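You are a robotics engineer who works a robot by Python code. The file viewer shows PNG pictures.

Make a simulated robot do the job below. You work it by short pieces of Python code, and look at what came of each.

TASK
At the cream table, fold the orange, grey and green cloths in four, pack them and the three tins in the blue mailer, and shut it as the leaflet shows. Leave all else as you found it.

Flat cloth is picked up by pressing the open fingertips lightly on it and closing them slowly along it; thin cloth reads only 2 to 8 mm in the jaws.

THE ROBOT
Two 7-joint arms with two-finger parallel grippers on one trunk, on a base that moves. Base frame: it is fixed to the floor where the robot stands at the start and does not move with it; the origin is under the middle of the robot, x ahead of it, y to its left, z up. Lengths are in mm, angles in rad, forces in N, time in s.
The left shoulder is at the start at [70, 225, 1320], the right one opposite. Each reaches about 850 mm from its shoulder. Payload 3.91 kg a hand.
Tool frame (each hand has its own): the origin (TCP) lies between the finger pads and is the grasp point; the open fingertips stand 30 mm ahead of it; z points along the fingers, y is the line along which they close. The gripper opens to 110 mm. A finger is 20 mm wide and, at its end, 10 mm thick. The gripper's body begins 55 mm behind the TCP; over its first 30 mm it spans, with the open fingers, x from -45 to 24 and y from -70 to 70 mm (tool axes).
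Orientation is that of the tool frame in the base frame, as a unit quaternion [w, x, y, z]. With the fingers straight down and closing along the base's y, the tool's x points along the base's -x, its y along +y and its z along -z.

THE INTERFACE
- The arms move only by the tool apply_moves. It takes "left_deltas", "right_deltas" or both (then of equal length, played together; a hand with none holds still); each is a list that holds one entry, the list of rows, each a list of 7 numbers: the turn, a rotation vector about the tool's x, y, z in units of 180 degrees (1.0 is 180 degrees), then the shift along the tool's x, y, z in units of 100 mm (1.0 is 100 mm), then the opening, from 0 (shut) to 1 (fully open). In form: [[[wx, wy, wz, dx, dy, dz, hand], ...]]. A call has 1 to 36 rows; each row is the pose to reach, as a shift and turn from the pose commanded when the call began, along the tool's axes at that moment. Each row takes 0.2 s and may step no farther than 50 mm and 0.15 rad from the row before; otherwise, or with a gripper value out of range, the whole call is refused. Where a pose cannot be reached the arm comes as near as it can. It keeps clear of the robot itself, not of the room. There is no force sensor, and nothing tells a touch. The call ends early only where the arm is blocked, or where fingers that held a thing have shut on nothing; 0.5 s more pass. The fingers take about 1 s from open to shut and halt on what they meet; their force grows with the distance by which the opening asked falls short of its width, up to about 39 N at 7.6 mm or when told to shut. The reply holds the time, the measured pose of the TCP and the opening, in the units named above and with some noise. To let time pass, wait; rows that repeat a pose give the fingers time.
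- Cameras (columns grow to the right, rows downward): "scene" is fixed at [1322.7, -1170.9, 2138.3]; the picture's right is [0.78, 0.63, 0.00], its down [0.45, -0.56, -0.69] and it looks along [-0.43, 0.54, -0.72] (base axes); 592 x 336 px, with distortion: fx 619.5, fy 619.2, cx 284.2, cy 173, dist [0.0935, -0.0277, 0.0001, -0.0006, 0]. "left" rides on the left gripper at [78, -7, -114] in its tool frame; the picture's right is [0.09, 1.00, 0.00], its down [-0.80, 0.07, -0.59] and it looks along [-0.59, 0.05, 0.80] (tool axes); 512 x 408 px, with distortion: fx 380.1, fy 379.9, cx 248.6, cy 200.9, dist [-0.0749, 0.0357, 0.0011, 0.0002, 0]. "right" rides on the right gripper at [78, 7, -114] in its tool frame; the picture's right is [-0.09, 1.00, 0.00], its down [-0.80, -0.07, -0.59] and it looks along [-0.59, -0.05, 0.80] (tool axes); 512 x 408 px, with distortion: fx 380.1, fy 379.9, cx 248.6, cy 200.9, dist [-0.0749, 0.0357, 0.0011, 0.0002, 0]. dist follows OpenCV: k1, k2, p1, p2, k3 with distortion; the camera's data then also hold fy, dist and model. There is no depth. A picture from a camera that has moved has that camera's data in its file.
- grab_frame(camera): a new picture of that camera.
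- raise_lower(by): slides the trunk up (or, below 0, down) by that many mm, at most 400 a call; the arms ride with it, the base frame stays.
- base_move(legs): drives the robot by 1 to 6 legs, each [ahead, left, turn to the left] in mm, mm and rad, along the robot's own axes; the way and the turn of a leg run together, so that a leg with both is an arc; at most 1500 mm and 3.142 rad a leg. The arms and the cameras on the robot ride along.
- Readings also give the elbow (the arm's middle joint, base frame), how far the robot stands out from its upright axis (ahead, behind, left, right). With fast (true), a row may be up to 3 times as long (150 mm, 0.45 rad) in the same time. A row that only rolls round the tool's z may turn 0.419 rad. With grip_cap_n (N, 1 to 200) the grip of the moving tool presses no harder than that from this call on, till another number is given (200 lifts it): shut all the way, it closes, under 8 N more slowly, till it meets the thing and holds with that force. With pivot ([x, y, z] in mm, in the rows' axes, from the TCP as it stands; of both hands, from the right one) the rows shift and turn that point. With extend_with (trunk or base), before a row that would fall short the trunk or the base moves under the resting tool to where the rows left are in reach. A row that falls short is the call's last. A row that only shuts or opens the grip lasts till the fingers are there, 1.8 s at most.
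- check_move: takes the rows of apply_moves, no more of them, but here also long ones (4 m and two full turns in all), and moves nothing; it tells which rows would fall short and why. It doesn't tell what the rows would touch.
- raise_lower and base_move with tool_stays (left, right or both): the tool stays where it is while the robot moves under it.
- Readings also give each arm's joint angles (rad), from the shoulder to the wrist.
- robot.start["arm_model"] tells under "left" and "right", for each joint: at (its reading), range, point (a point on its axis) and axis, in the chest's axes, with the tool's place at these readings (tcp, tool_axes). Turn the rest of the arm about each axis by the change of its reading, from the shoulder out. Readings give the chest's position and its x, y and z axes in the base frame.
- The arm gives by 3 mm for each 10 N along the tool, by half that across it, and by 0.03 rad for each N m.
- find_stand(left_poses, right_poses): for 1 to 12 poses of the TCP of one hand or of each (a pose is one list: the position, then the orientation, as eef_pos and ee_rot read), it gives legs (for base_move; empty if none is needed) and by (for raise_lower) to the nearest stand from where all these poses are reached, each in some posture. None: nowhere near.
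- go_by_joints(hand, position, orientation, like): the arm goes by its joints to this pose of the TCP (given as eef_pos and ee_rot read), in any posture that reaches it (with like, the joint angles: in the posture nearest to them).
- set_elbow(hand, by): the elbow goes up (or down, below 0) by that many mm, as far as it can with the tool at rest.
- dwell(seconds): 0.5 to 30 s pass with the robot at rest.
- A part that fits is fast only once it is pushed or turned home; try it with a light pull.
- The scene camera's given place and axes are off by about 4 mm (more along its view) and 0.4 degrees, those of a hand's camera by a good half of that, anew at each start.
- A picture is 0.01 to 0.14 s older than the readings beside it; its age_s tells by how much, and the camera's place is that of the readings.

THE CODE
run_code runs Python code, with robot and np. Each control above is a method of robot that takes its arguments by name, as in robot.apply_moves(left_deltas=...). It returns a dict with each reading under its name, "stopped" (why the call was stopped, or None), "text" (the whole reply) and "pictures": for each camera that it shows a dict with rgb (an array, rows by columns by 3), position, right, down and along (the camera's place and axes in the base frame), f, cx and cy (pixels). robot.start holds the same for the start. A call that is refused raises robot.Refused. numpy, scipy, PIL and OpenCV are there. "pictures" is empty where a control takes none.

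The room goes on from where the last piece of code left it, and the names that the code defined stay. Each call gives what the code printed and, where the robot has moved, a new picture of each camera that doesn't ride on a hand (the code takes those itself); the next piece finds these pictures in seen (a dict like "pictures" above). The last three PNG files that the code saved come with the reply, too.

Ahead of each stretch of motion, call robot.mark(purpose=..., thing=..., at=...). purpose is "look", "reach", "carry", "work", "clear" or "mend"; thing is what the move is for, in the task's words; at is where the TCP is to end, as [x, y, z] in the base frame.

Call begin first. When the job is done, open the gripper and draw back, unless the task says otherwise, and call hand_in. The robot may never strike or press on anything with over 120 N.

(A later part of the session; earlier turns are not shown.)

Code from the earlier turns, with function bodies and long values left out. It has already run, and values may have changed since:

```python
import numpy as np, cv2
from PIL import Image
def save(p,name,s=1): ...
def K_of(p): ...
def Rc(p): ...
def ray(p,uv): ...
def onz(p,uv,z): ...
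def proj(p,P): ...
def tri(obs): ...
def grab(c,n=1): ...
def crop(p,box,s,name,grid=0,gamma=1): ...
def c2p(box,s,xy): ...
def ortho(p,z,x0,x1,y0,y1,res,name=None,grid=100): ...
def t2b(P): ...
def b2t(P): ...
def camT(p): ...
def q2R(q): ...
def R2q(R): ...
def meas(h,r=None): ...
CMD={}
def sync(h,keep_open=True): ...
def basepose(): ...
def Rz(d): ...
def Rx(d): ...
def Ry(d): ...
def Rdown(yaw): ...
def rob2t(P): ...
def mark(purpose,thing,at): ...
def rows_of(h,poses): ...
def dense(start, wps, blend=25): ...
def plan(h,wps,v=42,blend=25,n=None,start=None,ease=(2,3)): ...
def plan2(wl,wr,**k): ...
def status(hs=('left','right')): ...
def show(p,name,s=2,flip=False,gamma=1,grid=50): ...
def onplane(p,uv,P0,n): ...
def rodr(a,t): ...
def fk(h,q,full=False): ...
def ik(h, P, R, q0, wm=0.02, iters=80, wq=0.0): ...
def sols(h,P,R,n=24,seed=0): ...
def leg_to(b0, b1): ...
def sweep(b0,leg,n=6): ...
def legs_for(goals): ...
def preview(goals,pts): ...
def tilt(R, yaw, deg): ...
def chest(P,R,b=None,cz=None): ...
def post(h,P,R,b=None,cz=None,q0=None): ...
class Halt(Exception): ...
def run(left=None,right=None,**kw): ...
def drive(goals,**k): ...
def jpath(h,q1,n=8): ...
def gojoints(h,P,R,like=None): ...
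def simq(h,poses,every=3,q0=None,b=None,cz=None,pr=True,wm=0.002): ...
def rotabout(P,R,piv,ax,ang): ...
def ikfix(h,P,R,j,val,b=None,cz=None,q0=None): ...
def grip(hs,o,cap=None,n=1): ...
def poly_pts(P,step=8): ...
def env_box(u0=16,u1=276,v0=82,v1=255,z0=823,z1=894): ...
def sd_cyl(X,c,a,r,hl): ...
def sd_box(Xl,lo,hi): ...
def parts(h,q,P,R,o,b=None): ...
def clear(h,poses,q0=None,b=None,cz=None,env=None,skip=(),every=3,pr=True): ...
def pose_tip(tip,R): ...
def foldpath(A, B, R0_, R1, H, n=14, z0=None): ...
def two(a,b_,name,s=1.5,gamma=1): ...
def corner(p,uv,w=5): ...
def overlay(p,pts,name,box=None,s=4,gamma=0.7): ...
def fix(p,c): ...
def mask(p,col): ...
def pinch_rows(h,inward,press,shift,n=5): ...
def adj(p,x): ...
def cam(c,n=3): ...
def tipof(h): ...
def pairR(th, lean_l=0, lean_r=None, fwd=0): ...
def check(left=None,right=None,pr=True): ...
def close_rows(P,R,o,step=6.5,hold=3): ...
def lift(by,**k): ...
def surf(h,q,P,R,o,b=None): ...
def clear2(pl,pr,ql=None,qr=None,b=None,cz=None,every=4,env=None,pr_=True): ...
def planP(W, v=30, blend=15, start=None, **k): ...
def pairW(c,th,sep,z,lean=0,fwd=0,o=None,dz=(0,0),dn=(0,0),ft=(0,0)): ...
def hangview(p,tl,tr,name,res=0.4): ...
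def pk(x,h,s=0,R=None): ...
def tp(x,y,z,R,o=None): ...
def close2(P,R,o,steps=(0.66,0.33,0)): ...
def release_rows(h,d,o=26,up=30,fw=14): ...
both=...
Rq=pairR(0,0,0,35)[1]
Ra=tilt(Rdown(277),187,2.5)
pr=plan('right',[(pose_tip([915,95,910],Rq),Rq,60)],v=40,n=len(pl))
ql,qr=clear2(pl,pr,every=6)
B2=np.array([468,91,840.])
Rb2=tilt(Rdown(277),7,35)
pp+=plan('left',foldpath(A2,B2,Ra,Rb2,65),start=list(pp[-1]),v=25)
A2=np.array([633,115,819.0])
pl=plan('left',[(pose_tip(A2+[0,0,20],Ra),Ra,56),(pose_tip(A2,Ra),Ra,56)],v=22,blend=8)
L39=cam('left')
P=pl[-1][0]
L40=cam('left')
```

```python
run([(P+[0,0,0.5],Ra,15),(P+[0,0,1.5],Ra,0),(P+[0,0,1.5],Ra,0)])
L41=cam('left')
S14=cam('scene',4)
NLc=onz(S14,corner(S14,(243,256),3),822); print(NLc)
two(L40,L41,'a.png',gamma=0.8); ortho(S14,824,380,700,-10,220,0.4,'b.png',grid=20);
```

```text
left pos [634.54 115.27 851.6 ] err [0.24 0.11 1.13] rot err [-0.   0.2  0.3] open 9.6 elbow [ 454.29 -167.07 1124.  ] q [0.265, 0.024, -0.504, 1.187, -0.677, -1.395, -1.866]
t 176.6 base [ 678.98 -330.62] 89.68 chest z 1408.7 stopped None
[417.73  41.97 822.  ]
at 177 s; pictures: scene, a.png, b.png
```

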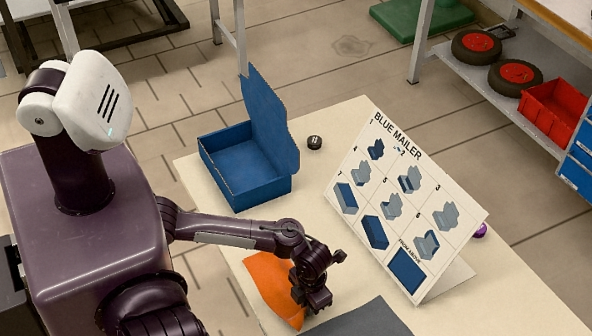

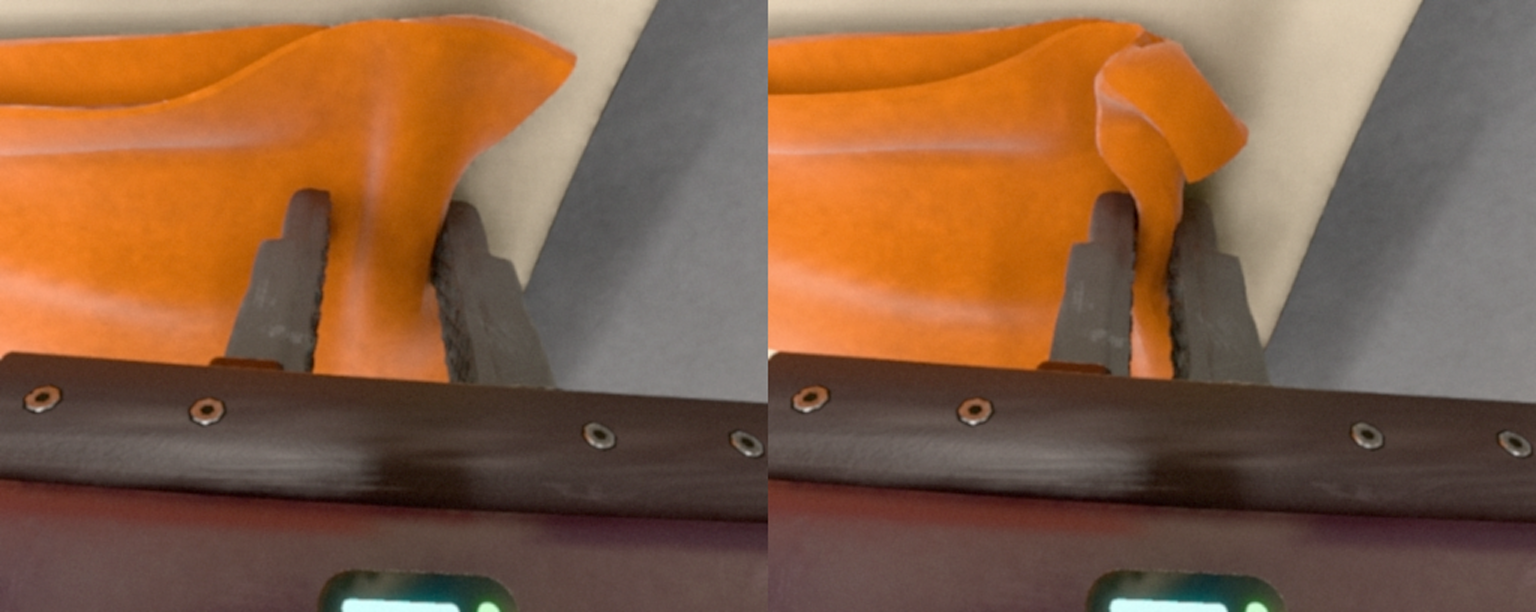

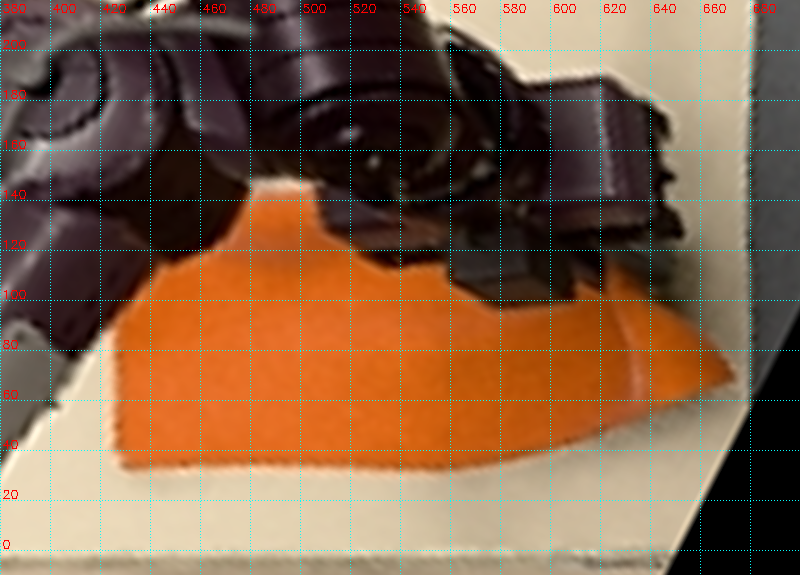

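```python
Rm=tilt(tilt(Rdown(275),5,4),95,8)
pl=plan('left',[tp(622,114,845,Ra,0),tp(590,108,885,Rm,0),tp(556,103,897,Rm,0)],v=20,blend=12)
clear('left',pl)
if check(pl):
    mark('work','orange cloth',pose_tip([480,91,845],Rm))
    run(pl)
    L42=cam('left'); R42=cam('right'); two(L42,R42,'a.png',gamma=0.8)
    S15=cam('scene',6); crop(S15,(225,225,345,335),8,'b.png',grid=10,gamma=0.8)
```

```text
0 [631. 115. 858.] [ 0.25  0.03 -0.48  1.21 -0.69 -1.42 -1.87] e 0.0 m 0.43
   3 [600. 107. 902.] [ 0.09  0.08 -0.33  1.52 -0.82 -1.44 -1.89] e 0.0 m 0.48
   6 [560.  99. 925.] [-0.02  0.07 -0.16  1.68 -0.93 -1.45 -1.96] e 0.0 m 0.47
   7 [554.  99. 927.] [-0.03  0.06 -0.13  1.69 -0.94 -1.46 -1.98] e 0.0 m 0.46
left rows 8 clear {'box': (232.3, 'j5', 7), 'lid': (204.6, 'cam', 7), 'leaf': (178.5, 'cam', 0)} min margin 0.42 max err 0.0 j6min -1.47
every row is in reach
left pos [553.79  98.53 926.6 ] err [-0.49 -0.14 -0.04] rot err [-0.1  0.2  0.1] open 7.8 elbow [ 439.69 -251.52 1109.  ] q [-0.031, 0.051, -0.131, 1.696, -0.911, -1.468, -2.007]
t 178.7 base [ 678.94 -330.53] 89.68 chest z 1408.9 stopped None
at 179 s; pictures: scene, a.png, b.png
```

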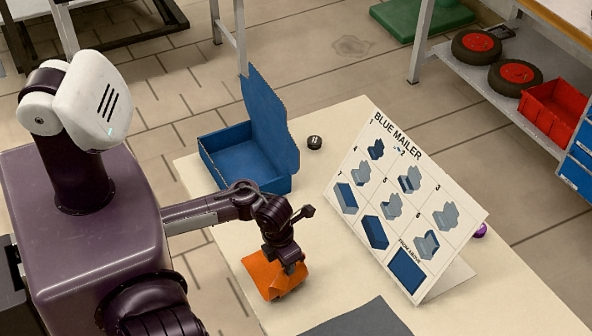

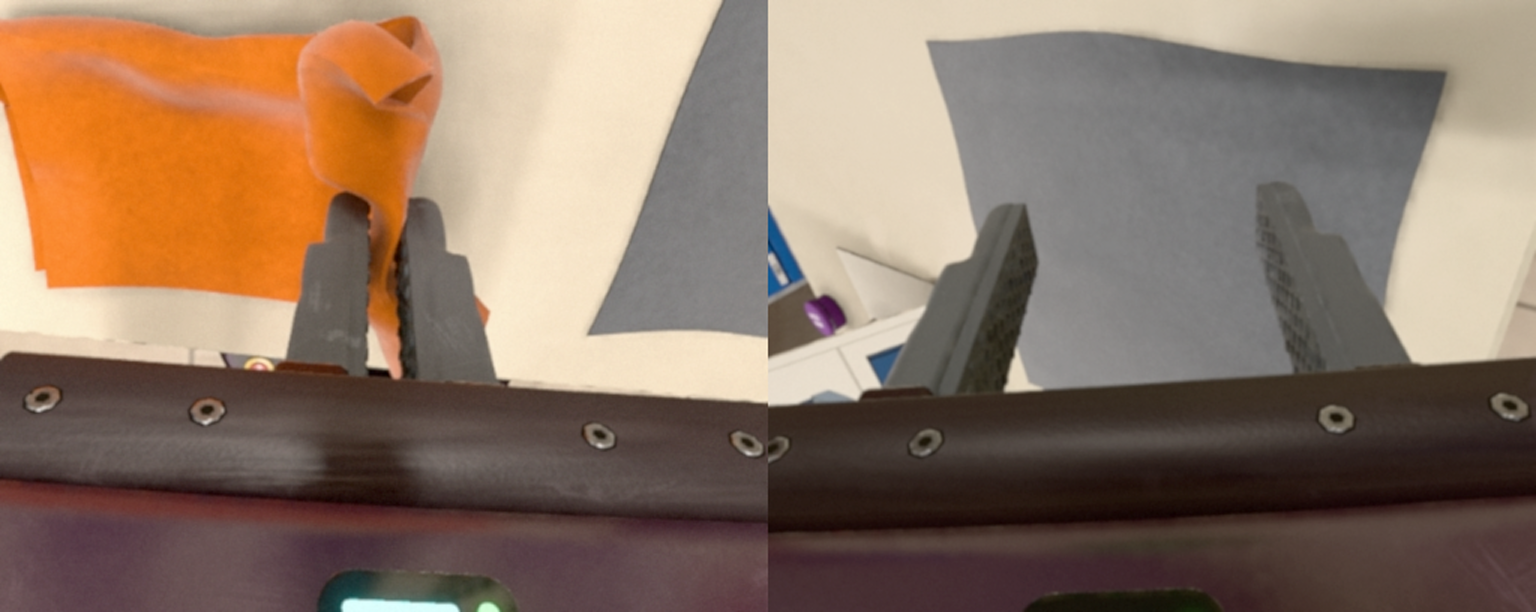

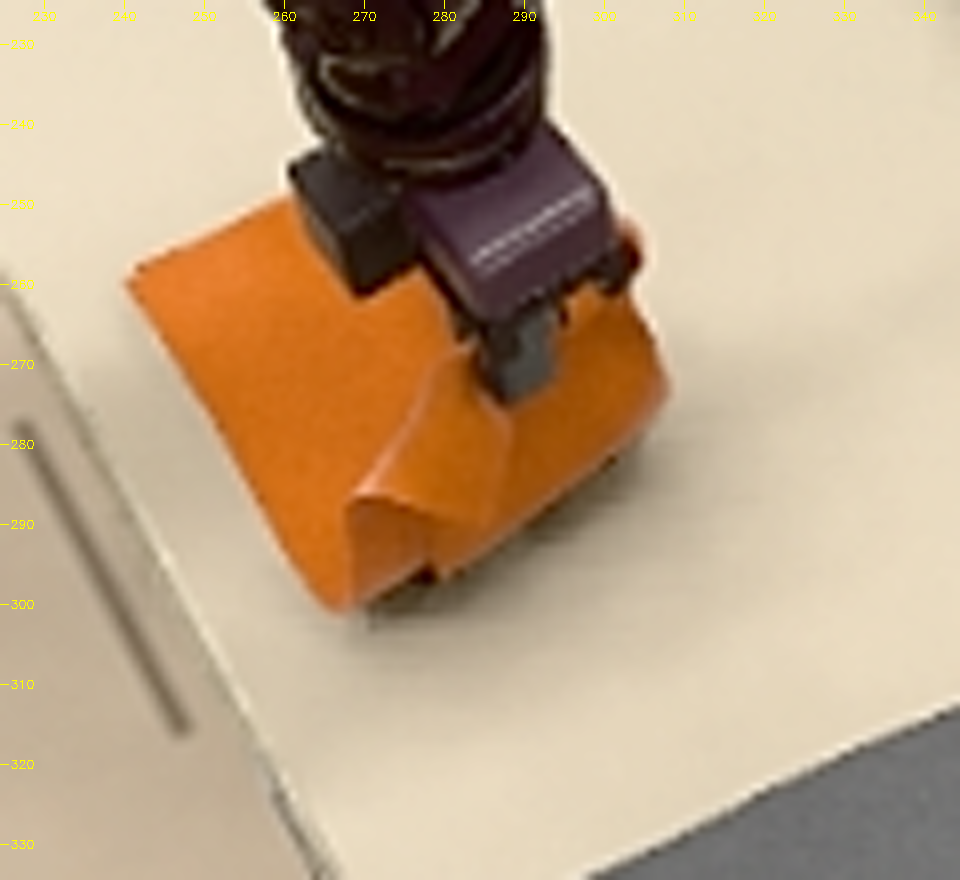

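```python
print(onz(L42,[(32,191),(24,180),(2,60)],823))
cL=onz(L42,(28,186),823)
Rb2=tilt(tilt(Rdown(272),2,20),92,12)
pl=plan('left',[tp(515,96,882,tilt(tilt(Rdown(273),3,12),93,10),0),tp(cL[0]+52,90,843,Rb2,0)],v=20,blend=12)
clear('left',pl)
if check(pl):
    run(pl)
    L43=cam('left'); show(L43,'a.png',gamma=0.8)
    S16=cam('scene',6); crop(S16,(215,215,335,325),8,'b.png',grid=10,gamma=0.8)
```

```text
[[428.    27.52 823.  ]
 [423.74  35.02 823.  ]
 [419.21 108.75 823.  ]]
   0 [548.  97. 924.] [-0.05  0.05 -0.1   1.7  -0.92 -1.44 -2.03] e 0.0 m 0.45
   3 [502.  90. 904.] [-0.11  0.04  0.14  1.67 -1.09 -1.24 -2.15] e 0.0 m 0.38
   6 [471.  84. 874.] [-0.12  0.11  0.22  1.56 -1.13 -1.02 -2.23] e 0.0 m 0.34
   7 [468.  84. 871.] [-0.12  0.13  0.22  1.54 -1.13 -0.98 -2.23] e 0.0 m 0.33
left rows 8 clear {'box': (120.7, 'body', 7), 'lid': (122.4, 'cam', 7), 'leaf': (222.9, 'cam', 7)} min margin 0.33 max err 0.0 j6min -1.44
every row is in reach
left pos [467.12  83.73 870.3 ] err [-0.64 -0.05 -0.27] rot err [-0.1  0.1  0.3] open 7.8 elbow [ 416.76 -276.1  1110.  ] q [-0.112, 0.103, 0.244, 1.539, -1.133, -1.005, -2.26]
t 180.6 base [ 678.94 -330.53] 89.68 chest z 1408.5 stopped None
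at 181 s; pictures: scene, a.png, b.png
```

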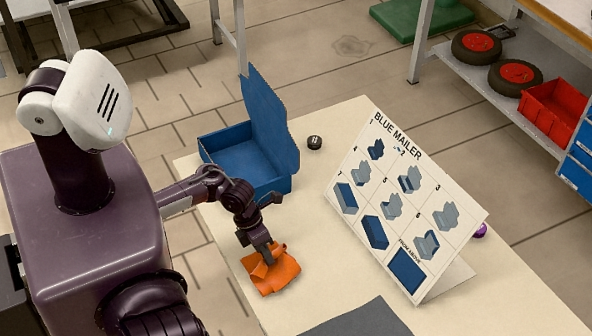

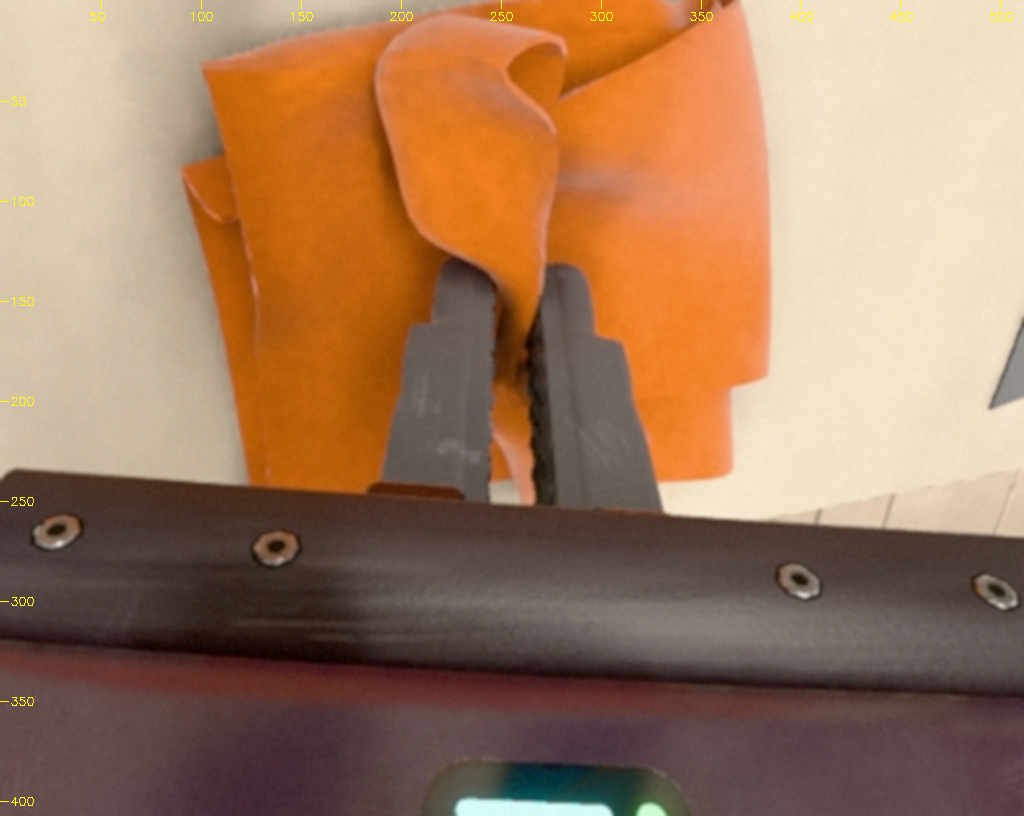

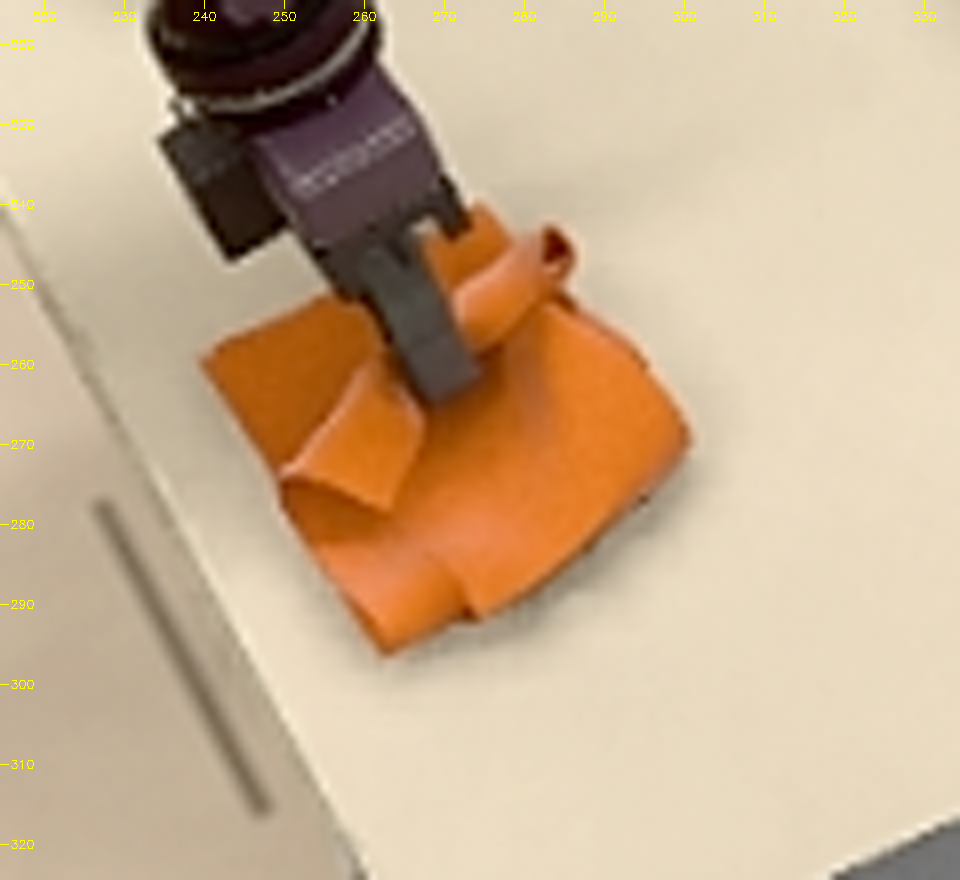

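```python
P,R,o=CMD['left']; d=np.array([-1.,0,0])
pl=[(P+d*3,R,20),(P+d*10,R,30),(P+d*22+[0,0,1],R,30),(P+d*38+[0,0,4],R,30),(P+d*54+[0,0,10],R,30)]
Rv=tilt(Rdown(290),90,5)
pl+=plan('left',[(P+d*60+[0,0,35],R,30),tp(480,130,910,Rv,50)],start=list(pl[-1]),v=30,blend=12)
clear('left',pl)
if check(pl):
    mark('clear','orange cloth',pl[-1][0])
    run(pl)
    L44=cam('left'); show(L44,'a.png',gamma=0.8)
    S17=cam('scene',6); crop(S17,(215,215,335,325),8,'b.png',grid=10,gamma=0.8)
```

```text
0 [465.  84. 871.] [-0.12  0.12  0.24  1.54 -1.14 -1.   -2.25] e 0.0 m 0.32
   3 [430.  84. 875.] [-0.09  0.19  0.28  1.5  -1.23 -0.94 -2.2 ] e 0.0 m 0.23
   6 [414.  87. 908.] [-0.06  0.26  0.28  1.57 -1.4  -0.94 -1.96] e 0.0 m 0.07
   9 [456. 113. 928.] [ 0.08  0.17  0.12  1.57 -1.47 -1.29 -1.53] e 7.6 m 0.0
   12 [480. 127. 940.] [ 0.12 -0.04  0.18  1.56 -1.29 -1.63 -1.67] e 0.0 m 0.17
left rows 13 clear {'box': (73.2, 'body', 4), 'lid': (91.9, 'cam', 7), 'leaf': (206.1, 'f+', 12)} min margin 0.0 max err 7.6 j6min -1.63
every row is in reach
left pos [479.21 126.79 940.  ] err [-0.79 -0.59  0.11] rot err [-0.1 -0.2  0.2] open 49.7 elbow [ 465.25 -206.   1114.  ] q [0.12, -0.056, 0.195, 1.566, -1.288, -1.63, -1.695]
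t 183.4 base [ 678.94 -330.53] 89.68 chest z 1408.7 stopped None
at 183 s; pictures: scene, a.png, b.png
```

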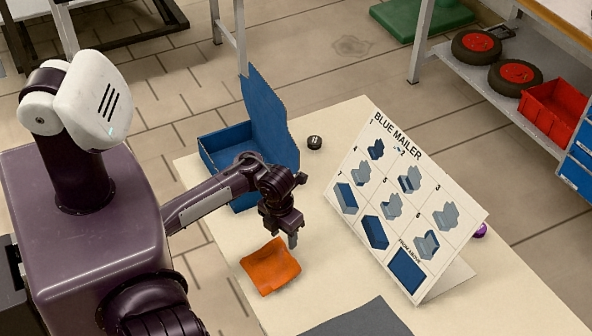

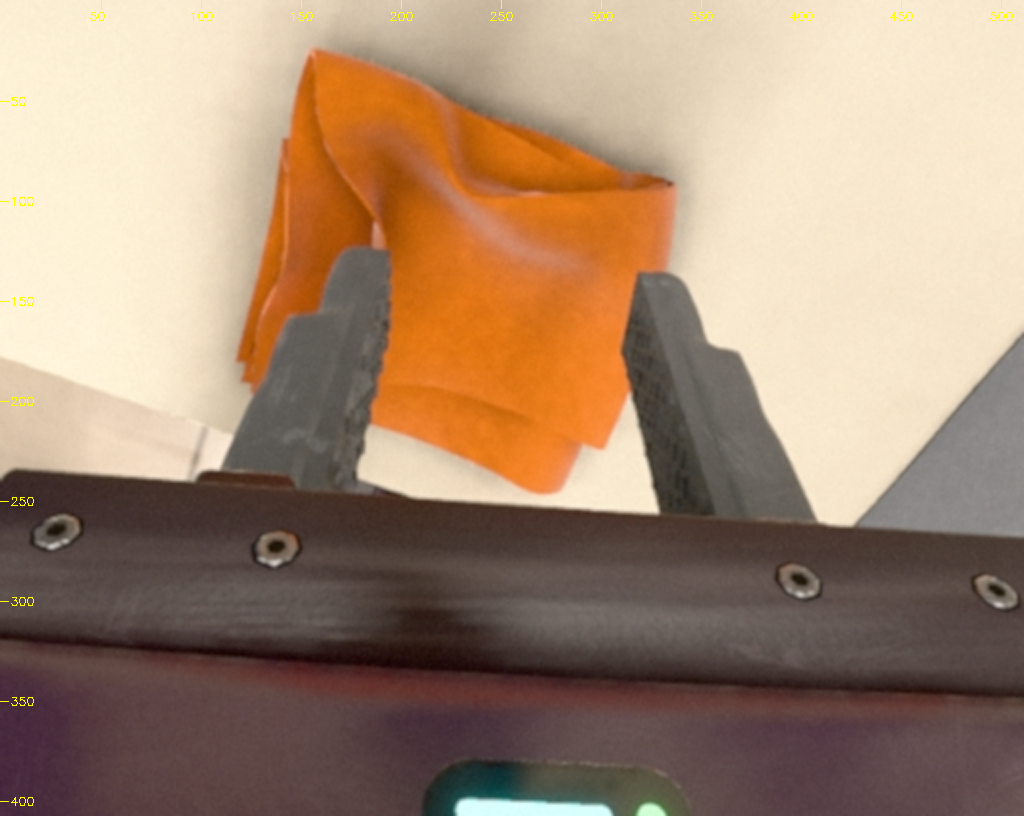

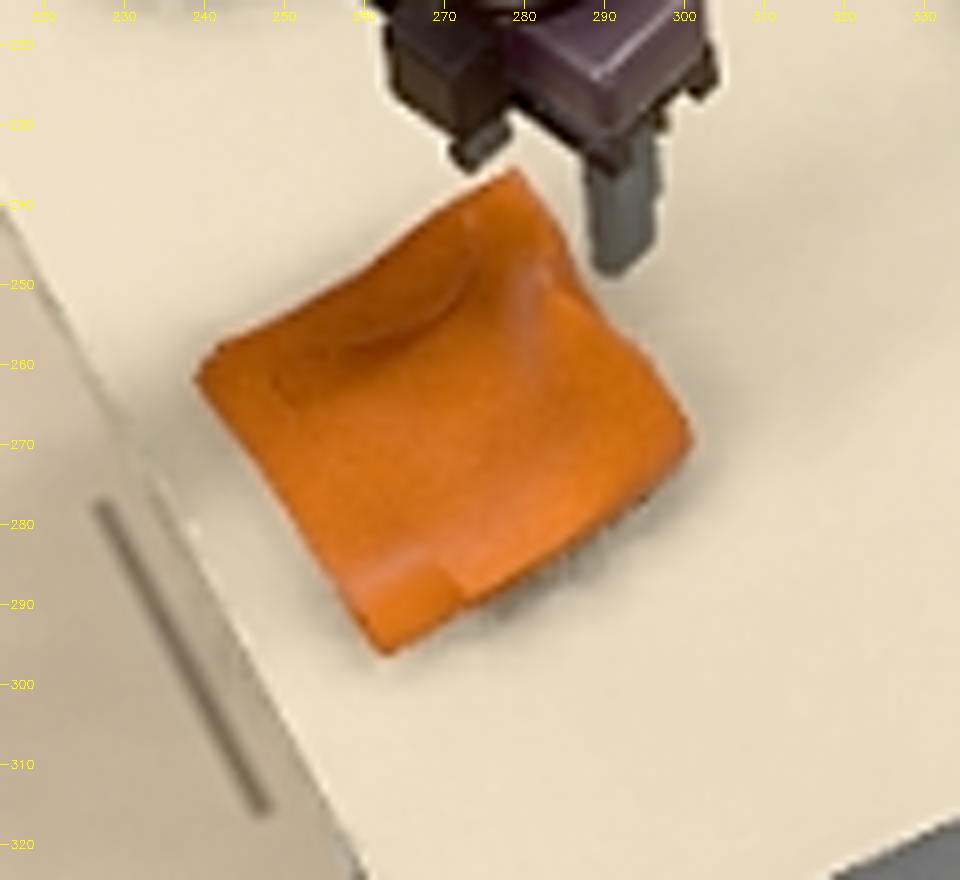

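```python
a=ortho(L44,828,390,600,0,190,0.35,None,grid=20); b_=ortho(S17,828,390,600,0,190,0.35,None,grid=20)
Image.fromarray(np.hstack([a,b_])).save('a.png')
print('top far-left corner',tri([(L44,(157,25)),(S17,c2p((215,215),8,(515,168)))]))
print('fold far',tri([(L44,(336,92)),(S17,c2p((215,215),8,(693,438)))]))
print('fold near',tri([(L44,(275,245)),(S17,c2p((215,215),8,(387,656)))]))
print('grey',onz(R42,[corner(R42,(107,27)),corner(R42,(451,48))],821.7),onz(L42,corner(L42,(393,222)),821.7))
ortho(R42,821.7,660,980,-20,320,0.45,'b.png',grid=20);
def edgeW(U,phi,o,sep,th=0,uc=None):
    # pair pose with the upper pads' tip corners on the point U=(u,v,z)
    m=Rz(th)@[0,np.cos(np.radians(phi)),np.sin(np.radians(phi))]; c=np.array(U,float)-m*o/2
    return pairW(c[:2],th,sep,c[2],0,phi,o)
for bb,cz in [((808,-365,90),1370),((808,-345,90),1390)]:
    print('==',bb,cz)
    W=[edgeW((808,68,840),45,110,210),edgeW((808,68,821),45,110,210),edgeW((808,8,821),45,110,210),pairW((808,-1),0,210,828,0,45,50),pairW((808,30),0,210,875,0,35,0),pairW((808,103),0,210,925,0,10),pairW((808,170),0,210,880,0,-10),pairW((808,212),0,210,838,0,-20)]
    ql,e1=ikfix('left',W[0][0][0],W[0][0][1],4,0.0,b=bb,cz=cz,q0=[-.2,.9,-.6,2,0,-.85,-.5]); qr,e2=ikfix('right',W[0][1][0],W[0][1][1],4,0.0,b=bb,cz=cz,q0=[-.2,.9,-.6,2,0,-.85,-.5])
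    pl,pr=planP(W[1:],start=W[0],v=30); clear2(pl,pr,ql,qr,b=bb,cz=cz,every=3)
```

```text
top far-left corner (array([418.64, 146.62, 847.1 ]), array([0.6, 0.6]))
fold far (array([528.1 , 153.52, 831.08]), array([0.3, 0.3]))
fold near (array([551.47,  32.29, 827.37]), array([2.8, 2.8]))
grey [[934.95 302.65 821.7 ]
 [938.89  37.4  821.7 ]] [678.19  30.89 821.7 ]
== (808, -365, 90) 1370
   0 [703.   7. 812.] [-0.6  -0.34 -0.11  1.68  0.18 -0.28 -1.94] e 0.0 m 0.06
   3 [703. -44. 816.] [-0.74 -0.21 -0.24  1.76  0.26 -0.23 -1.83] e 0.0 m 0.19
   6 [703.   5. 888.] [-0.61 -0.18 -0.37  1.96  0.52 -0.66 -1.96] e 0.0 m 0.22
   9 [703.  61. 931.] [-0.12 -0.08 -0.53  1.84  1.21 -1.25 -2.32] e 0.0 m 0.25
   12 [703. 121. 941.] [ 0.33  0.07 -0.66  1.48  1.23 -1.79 -2.15] e 0.0 m 0.21
   15 [703. 185. 900.] [ 0.65 -0.21 -0.28  0.76  0.88 -1.68 -2.11] e 0.0 m 0.2
   18 [703. 222. 866.] [ 1.04 -0.19 -0.04  0.03  0.   -1.42 -1.39] e 19.3 m 0.0
left rows 19 clear {'box': (332.7, 'cam', 18), 'lid': (279.0, 'cam', 16), 'leaf': (88.8, 'body', 18)} min margin 0.0 max err 19.3 j6min -1.8
   0 [913.   7. 812.] [-0.61 -0.34 -0.1   1.68  0.16 -0.28 -1.93] e 0.0 m 0.06
   3 [913. -44. 816.] [-0.74 -0.21 -0.23  1.76  0.24 -0.23 -1.82] e 0.0 m 0.19
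   6 [913.   5. 888.] [-0.62 -0.18 -0.35  1.97  0.5  -0.66 -1.95] e 0.0 m 0.23
   9 [913.  61. 931.] [-0.13 -0.06 -0.52  1.85  1.16 -1.26 -2.27] e 0.0 m 0.3
   12 [913. 121. 941.] [ 0.32  0.07 -0.64  1.49  1.21 -1.79 -2.15] e 0.0 m 0.22
   15 [913. 185. 900.] [ 0.64 -0.2  -0.27  0.77  0.87 -1.68 -2.11] e 0.0 m 0.2
   18 [913. 222. 866.] [ 1.04 -0.18 -0.03  0.03  0.   -1.42 -1.4 ] e 18.4 m 0.0
right rows 19 clear {'box': (577.0, 'j5', 15), 'lid': (519.3, 'j5', 15), 'leaf': (159.0, 'body', 18)} min margin 0.0 max err 18.4 j6min -1.79
arm-arm (12.1, 'j5', 9) camera index -1.48 -1.47
== (808, -345, 90) 1390
   0 [703.   7. 812.] [-0.63 -0.35 -0.09  1.63  0.15 -0.21 -1.93] e 0.0 m 0.06
   3 [703. -44. 816.] [-0.76 -0.22 -0.21  1.7   0.22 -0.15 -1.82] e 0.0 m 0.18
   6 [703.   5. 888.] [-0.67 -0.19 -0.34  1.94  0.46 -0.58 -1.93] e 0.0 m 0.21
   9 [703.  61. 931.] [-0.24 -0.12 -0.48  1.86  1.07 -1.16 -2.25] e 0.0 m 0.28
   12 [703. 121. 941.] [ 0.26  0.05 -0.65  1.5   1.25 -1.73 -2.19] e 0.0 m 0.21
   15 [703. 185. 900.] [ 0.57 -0.2  -0.29  0.82  0.9  -1.65 -2.13] e 0.0 m 0.2
   18 [703. 222. 866.] [ 0.83 -0.18 -0.07  0.33  0.   -1.52 -1.38] e 15.0 m 0.23
left rows 19 clear {'box': (332.7, 'cam', 18), 'lid': (279.0, 'cam', 16), 'leaf': (88.8, 'body', 18)} min margin 0.06 max err 15.0 j6min -1.74
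   0 [913.   7. 812.] [-0.63 -0.34 -0.07  1.63  0.13 -0.21 -1.93] e 0.0 m 0.06
   3 [913. -44. 816.] [-0.76 -0.22 -0.2   1.7   0.21 -0.15 -1.82] e 0.0 m 0.18
   6 [913.   5. 888.] [-0.67 -0.18 -0.33  1.94  0.44 -0.59 -1.92] e 0.0 m 0.22
   9 [913.  61. 931.] [-0.24 -0.11 -0.47  1.87  1.03 -1.17 -2.21] e 0.0 m 0.3
   12 [913. 121. 941.] [ 0.24  0.05 -0.62  1.52  1.21 -1.72 -2.17] e 0.0 m 0.26
   15 [913. 185. 900.] [ 0.56 -0.19 -0.28  0.83  0.88 -1.66 -2.12] e 0.0 m 0.21
   18 [913. 222. 866.] [ 0.83 -0.17 -0.07  0.33  0.   -1.52 -1.39] e 14.2 m 0.23
right rows 19 clear {'box': (576.7, 'j5', 15), 'lid': (518.9, 'j5', 15), 'leaf': (159.0, 'body', 18)} min margin 0.06 max err 14.2 j6min -1.74
arm-arm (18.0, 'j5', 10) camera index -1.42 -1.42
at 183 s; pictures: a.png, b.png
```

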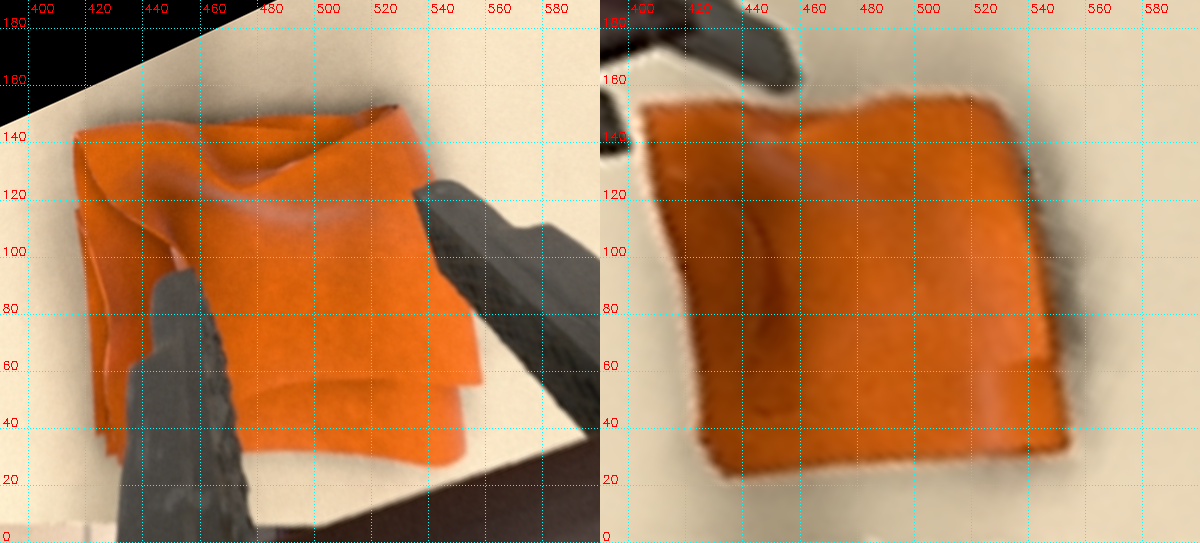

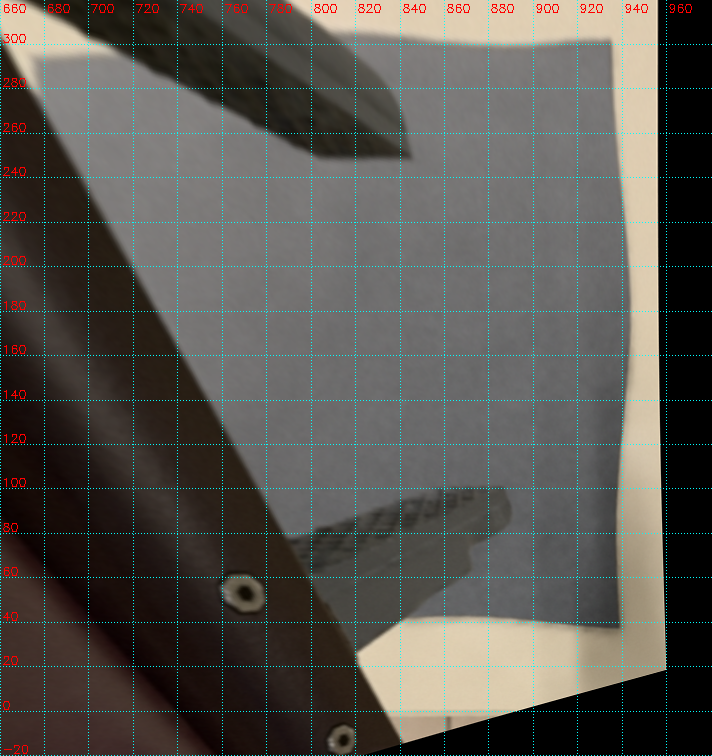

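```python
def shifted(h,db,dz): return [CMD[h][0]+[db[0],db[1],dz],CMD[h][1],CMD[h][2]]
for bb,cz in [((808,-335,90),1375),((808,-335,90),1409)]:
    print('==',bb,cz)
    db=np.array(bb[:2])-basepose()[:2]; st=(shifted('left',db,cz-1409),shifted('right',db,cz-1409))
    W=[pairW((808,40),0,215,905,0,35,100),edgeW((808,68,840),45,110,210),edgeW((808,68,821),45,110,210),edgeW((808,8,821),45,110,210),pairW((808,-1),0,210,828,0,45,50),pairW((808,30),0,210,875,0,35,0),pairW((808,103),0,210,925,0,12),pairW((808,170),0,210,880,0,-3),pairW((808,212),0,210,838,0,-12)]
    pl,pr=planP(W,start=st,v=30); clear2(pl,pr,b=bb,cz=cz,every=4)
```

```text
== (808, -335, 90) 1375
   0 [612. 120. 907.] [ 0.09 -0.04  0.16  1.59 -1.22 -1.6  -1.69] e 0.0 m 0.24
   4 [638.  92. 913.] [-0.13  0.09 -0.01  1.84 -0.93 -1.39 -1.45] e 0.0 m 0.49
   8 [665.  62. 920.] [-0.27  0.41 -0.35  2.03 -0.4  -1.2  -1.14] e 0.0 m 0.48
   12 [692.  32. 927.] [-0.06  0.71 -0.99  2.1   0.49 -1.14 -1.  ] e 0.0 m 0.41
   16 [702.  12. 848.] [ 0.03  0.62 -1.34  1.79  0.9  -0.81 -0.96] e 0.0 m 0.57
   20 [703. -45. 814.] [-0.07  0.57 -1.43  1.67  1.05 -0.64 -0.97] e 0.0 m 0.42
   24 [703.  23. 906.] [-0.    0.66 -1.13  2.02  0.66 -1.13 -0.97] e 0.0 m 0.49
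   28 [703. 107. 948.] [-0.03  0.08 -0.38  1.85 -0.03 -1.63 -1.15] e 0.0 m 0.37
   32 [703. 200. 884.] [ 0.43 -0.12 -0.18  1.05 -0.06 -1.65 -1.3 ] e 0.0 m 0.28
   34 [703. 218. 867.] [ 0.59 -0.14 -0.14  0.78 -0.06 -1.59 -1.31] e 0.0 m 0.26
left rows 35 clear {'box': (267.6, 'j5', 0), 'lid': (234.3, 'cam', 0), 'leaf': (102.1, 'body', 34)} min margin 0.24 max err 0.0 j6min -1.69
   0 [1040.   72.  901.] [-0.2   0.93 -0.62  2.   -0.05 -0.85 -0.47] e 0.0 m 0.51
   4 [1004.   57.  910.] [-0.17  0.89 -0.73  2.06  0.1  -0.95 -0.57] e 0.0 m 0.46
   8 [965.  42. 918.] [-0.1   0.84 -0.91  2.09  0.33 -1.04 -0.72] e 0.0 m 0.42
   12 [927.  27. 927.] [ 0.04  0.77 -1.16  2.1   0.65 -1.12 -0.9 ] e 0.0 m 0.42
   16 [914.  12. 848.] [ 0.07  0.65 -1.39  1.79  0.89 -0.83 -0.91] e 0.0 m 0.57
   20 [913. -45. 814.] [-0.03  0.59 -1.48  1.67  1.05 -0.66 -0.93] e 0.0 m 0.41
   24 [913.  23. 906.] [ 0.03  0.71 -1.15  2.03  0.59 -1.13 -0.87] e 0.0 m 0.48
   28 [913. 107. 948.] [-0.04  0.06 -0.32  1.85 -0.18 -1.63 -1.07] e 0.0 m 0.38
   32 [913. 200. 884.] [ 0.43 -0.12 -0.15  1.06 -0.17 -1.65 -1.22] e 0.0 m 0.28
   34 [913. 218. 867.] [ 0.59 -0.13 -0.12  0.78 -0.16 -1.59 -1.23] e 0.0 m 0.27
right rows 35 clear {'box': (591.7, 'j6', 34), 'lid': (526.6, 'j6', 33), 'leaf': (167.2, 'body', 34)} min margin 0.27 max err 0.0 j6min -1.69
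arm-arm (76.3, 'j6', 19) camera index -1.37 -1.37
== (808, -335, 90) 1409
   0 [612. 120. 940.] [ 0.09 -0.03  0.15  1.59 -1.22 -1.59 -1.69] e 0.0 m 0.24
   4 [638.  92. 937.] [-0.13  0.14 -0.05  1.81 -0.89 -1.35 -1.43] e 0.0 m 0.54
   8 [665.  62. 934.] [-0.26  0.43 -0.4   1.97 -0.31 -1.14 -1.18] e 0.0 m 0.54
   12 [692.  32. 931.] [-0.16  0.62 -0.91  2.    0.51 -1.04 -1.11] e 0.0 m 0.51
   16 [702.  12. 848.] [-0.14  0.51 -1.13  1.67  0.79 -0.66 -1.03] e 0.0 m 0.68
   20 [703. -45. 814.] [-0.22  0.47 -1.2   1.54  0.91 -0.49 -1.  ] e 0.0 m 0.56
   24 [703.  23. 906.] [-0.14  0.56 -0.99  1.91  0.63 -1.01 -1.07] e 0.0 m 0.6
   28 [703. 107. 948.] [-0.04  0.09 -0.4   1.77 -0.01 -1.54 -1.16] e 0.0 m 0.47
   32 [703. 200. 884.] [ 0.46 -0.12 -0.18  0.92 -0.06 -1.55 -1.29] e 0.0 m 0.28
   34 [703. 218. 867.] [ 0.65 -0.15 -0.14  0.57 -0.07 -1.45 -1.3 ] e 0.0 m 0.25
left rows 35 clear {'box': (286.1, 'j5', 0), 'lid': (234.7, 'cam', 0), 'leaf': (102.1, 'body', 34)} min margin 0.24 max err 0.0 j6min -1.6
   0 [1040.   72.  934.] [-0.2   0.93 -0.62  2.   -0.04 -0.85 -0.47] e 0.0 m 0.51
   4 [1004.   57.  933.] [-0.17  0.87 -0.75  2.02  0.13 -0.93 -0.59] e 0.0 m 0.49
   8 [965.  42. 932.] [-0.1   0.81 -0.93  2.03  0.36 -0.99 -0.74] e 0.0 m 0.49
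   12 [927.  27. 930.] [-0.02  0.72 -1.12  2.    0.61 -1.04 -0.89] e 0.0 m 0.51
   16 [914.  12. 848.] [-0.    0.58 -1.3   1.67  0.82 -0.73 -0.89] e 0.0 m 0.65
   20 [913. -45. 814.] [-0.09  0.53 -1.38  1.54  0.96 -0.57 -0.88] e 0.0 m 0.51
   24 [913.  23. 906.] [-0.02  0.65 -1.11  1.92  0.56 -1.04 -0.86] e 0.0 m 0.59
   28 [913. 107. 948.] [-0.04  0.08 -0.32  1.76 -0.31 -1.53 -0.94] e 0.0 m 0.47
   32 [913. 200. 884.] [ 0.47 -0.1  -0.15  0.91 -0.3  -1.54 -1.1 ] e 0.0 m 0.3
   34 [913. 218. 867.] [ 0.67 -0.12 -0.14  0.56 -0.26 -1.44 -1.14] e 0.0 m 0.28
right rows 35 clear {'box': (590.5, 'j6', 34), 'lid': (524.5, 'j6', 33), 'leaf': (167.2, 'body', 34)} min margin 0.28 max err 0.0 j6min -1.6
arm-arm (76.9, 'j6', 19) camera index -1.28 -1.28
at 183 s; pictures: none, as the robot has not moved
```

```python
mark('reach','grey cloth',[913,10,820])
drive([(808,-335,90)])
R45=cam('right'); L45=cam('left')
W=[pairW((808,22),0,215,895,0,38,100),edgeW((808,58,850),45,110,210)]
pl,pr=planP(W,v=40); clear2(pl,pr,pr_=False)
if check(pl,pr):
    run(pl,pr)
    L46=cam('left'); R46=cam('right'); two(L46,R46,'a.png',gamma=0.8)
    both(L46,R46,821.3,660,960,-30,320,'b.png')
    two(L45,R45,'c.png',gamma=0.8)
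```

```text
left pos [608.55 122.32 940.1 ] err [0. 0. 0.] rot err [0. 0. 0.] open 49.7 elbow [ 591.69 -211.56 1114.  ] q [0.119, -0.045, 0.183, 1.566, -1.285, -1.621, -1.686]
right pos [1042.94   76.14  934.3 ] err [0. 0. 0.] rot err [0. 0. 0.] open 61.1 elbow [1267.27 -284.55 1223.  ] q [-0.201, 0.937, -0.616, 2.007, -0.047, -0.852, -0.471]
t 185.3 base [ 808.3  -333.79] 90.77 chest z 1408.7 stopped None
left rows 15 clear {'box': (285.8, 'j5', 0), 'lid': (234.2, 'cam', 0), 'leaf': (219.3, 'f+', 0)} min margin 0.25 max err 0.0 j6min -1.58
right rows 15 clear {'box': (597.1, 'body', 14), 'lid': (594.5, 'body', 11), 'leaf': (329.8, 'f-', 14)} min margin 0.48 max err 0.0 j6min -0.93
arm-arm (78.0, 'j6', 14) camera index -1.26 -0.73
every row is in reach
left pos [701.85  -2.26 832.1 ] err [-1.15 -0.15 -0.22] rot err [ 0.2 -0.1  0.2] open 109.7 elbow [ 475.33 -333.07 1135.  ] q [-0.278, 0.422, -0.979, 1.609, 0.764, -0.482, -1.126]
right pos [911.28  -1.91 832.7 ] err [-1.72  0.19  0.38] rot err [-0.4 -0.1 -0.2] open 108.9 elbow [1164.9 -281.3 1139. ] q [-0.087, 0.518, -1.25, 1.599, 0.874, -0.616, -0.953]
t 188.8 base [ 808.25 -333.7 ] 90.77 chest z 1408.2 stopped None
at 189 s; pictures: scene, a.png, b.png, c.png
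```

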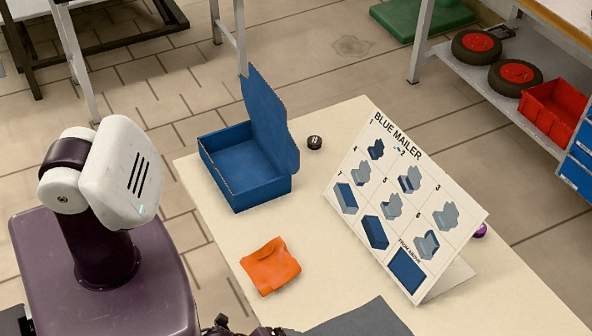

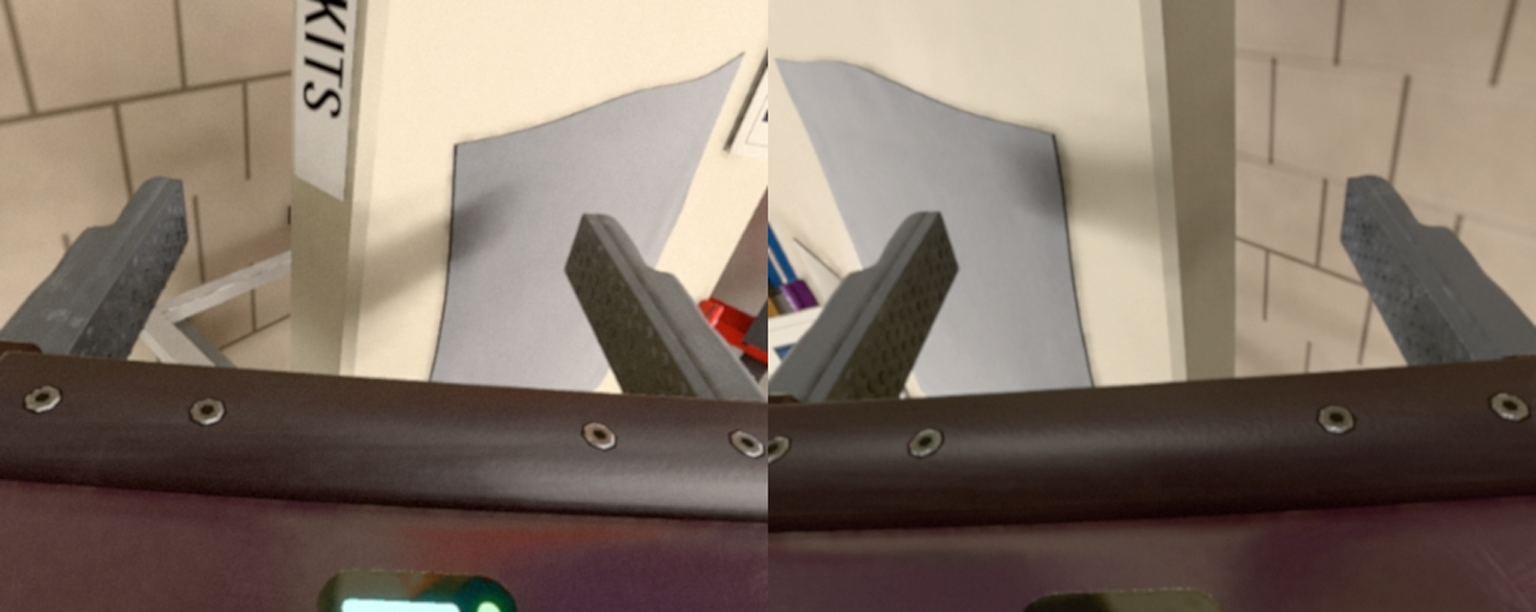

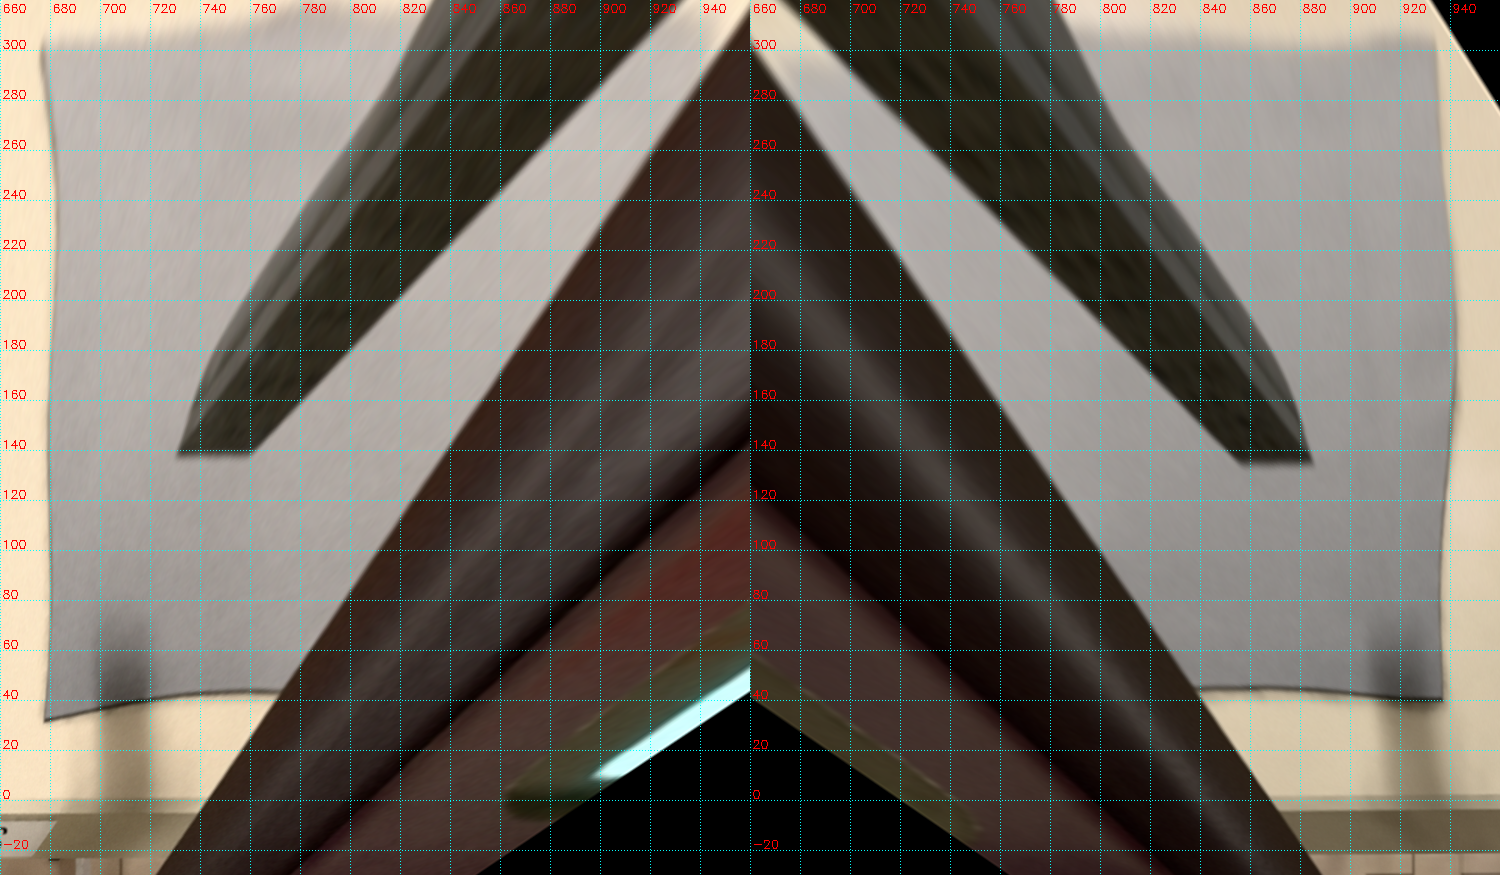

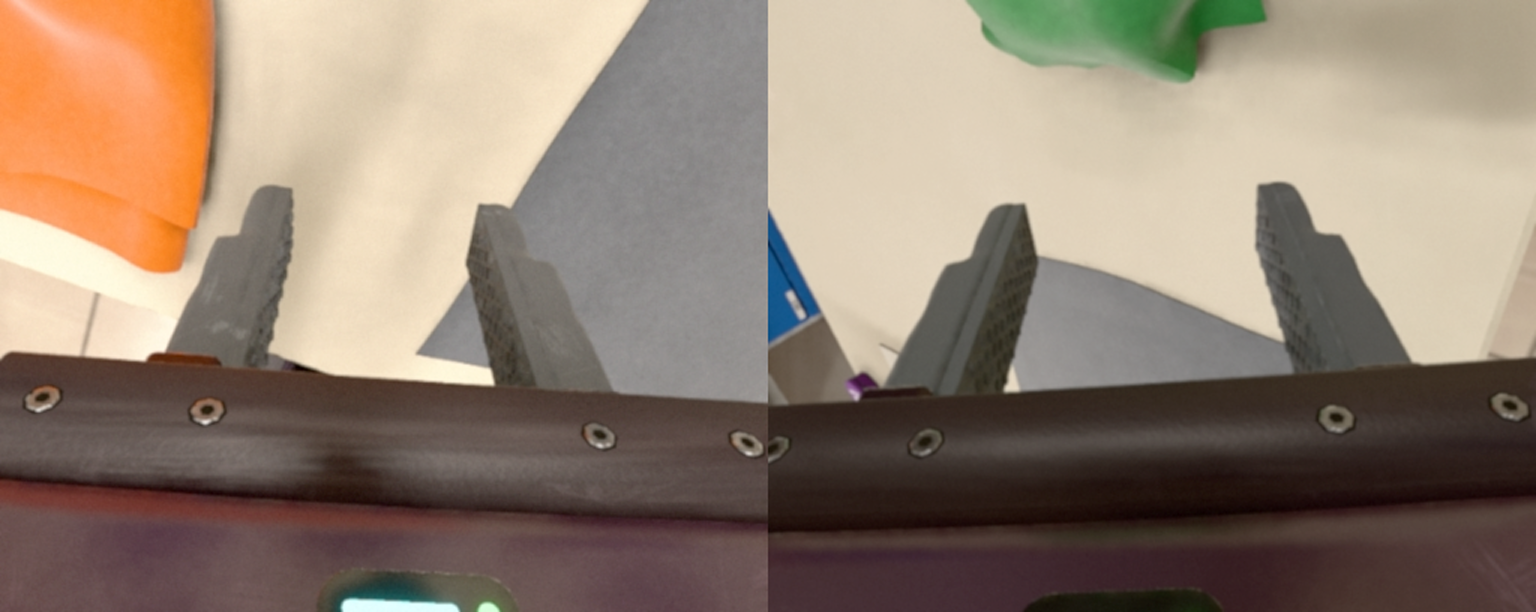

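```python
status()
```

```text
left pos [701.85  -2.26 832.1 ] err [-1.15 -0.15 -0.22] rot err [ 0.2 -0.1  0.2] open 109.7 elbow [ 475.33 -333.07 1135.  ] q [-0.278, 0.422, -0.979, 1.609, 0.764, -0.482, -1.126]
right pos [911.28  -1.91 832.7 ] err [-1.72  0.19  0.38] rot err [-0.4 -0.1 -0.2] open 108.9 elbow [1164.9 -281.3 1139. ] q [-0.087, 0.518, -1.25, 1.599, 0.874, -0.616, -0.953]
t 188.8 base [ 808.25 -333.7 ] 90.77 chest z 1408.2 stopped None
at 189 s; pictures: none, as the robot has not moved
```

```python
S=cam('scene'); L=cam('left'); R_=cam('right')
show(S,'s.png',2); two(L,R_,'lr.png')
```

```text
at 189 s; pictures: s.png, lr.png
```

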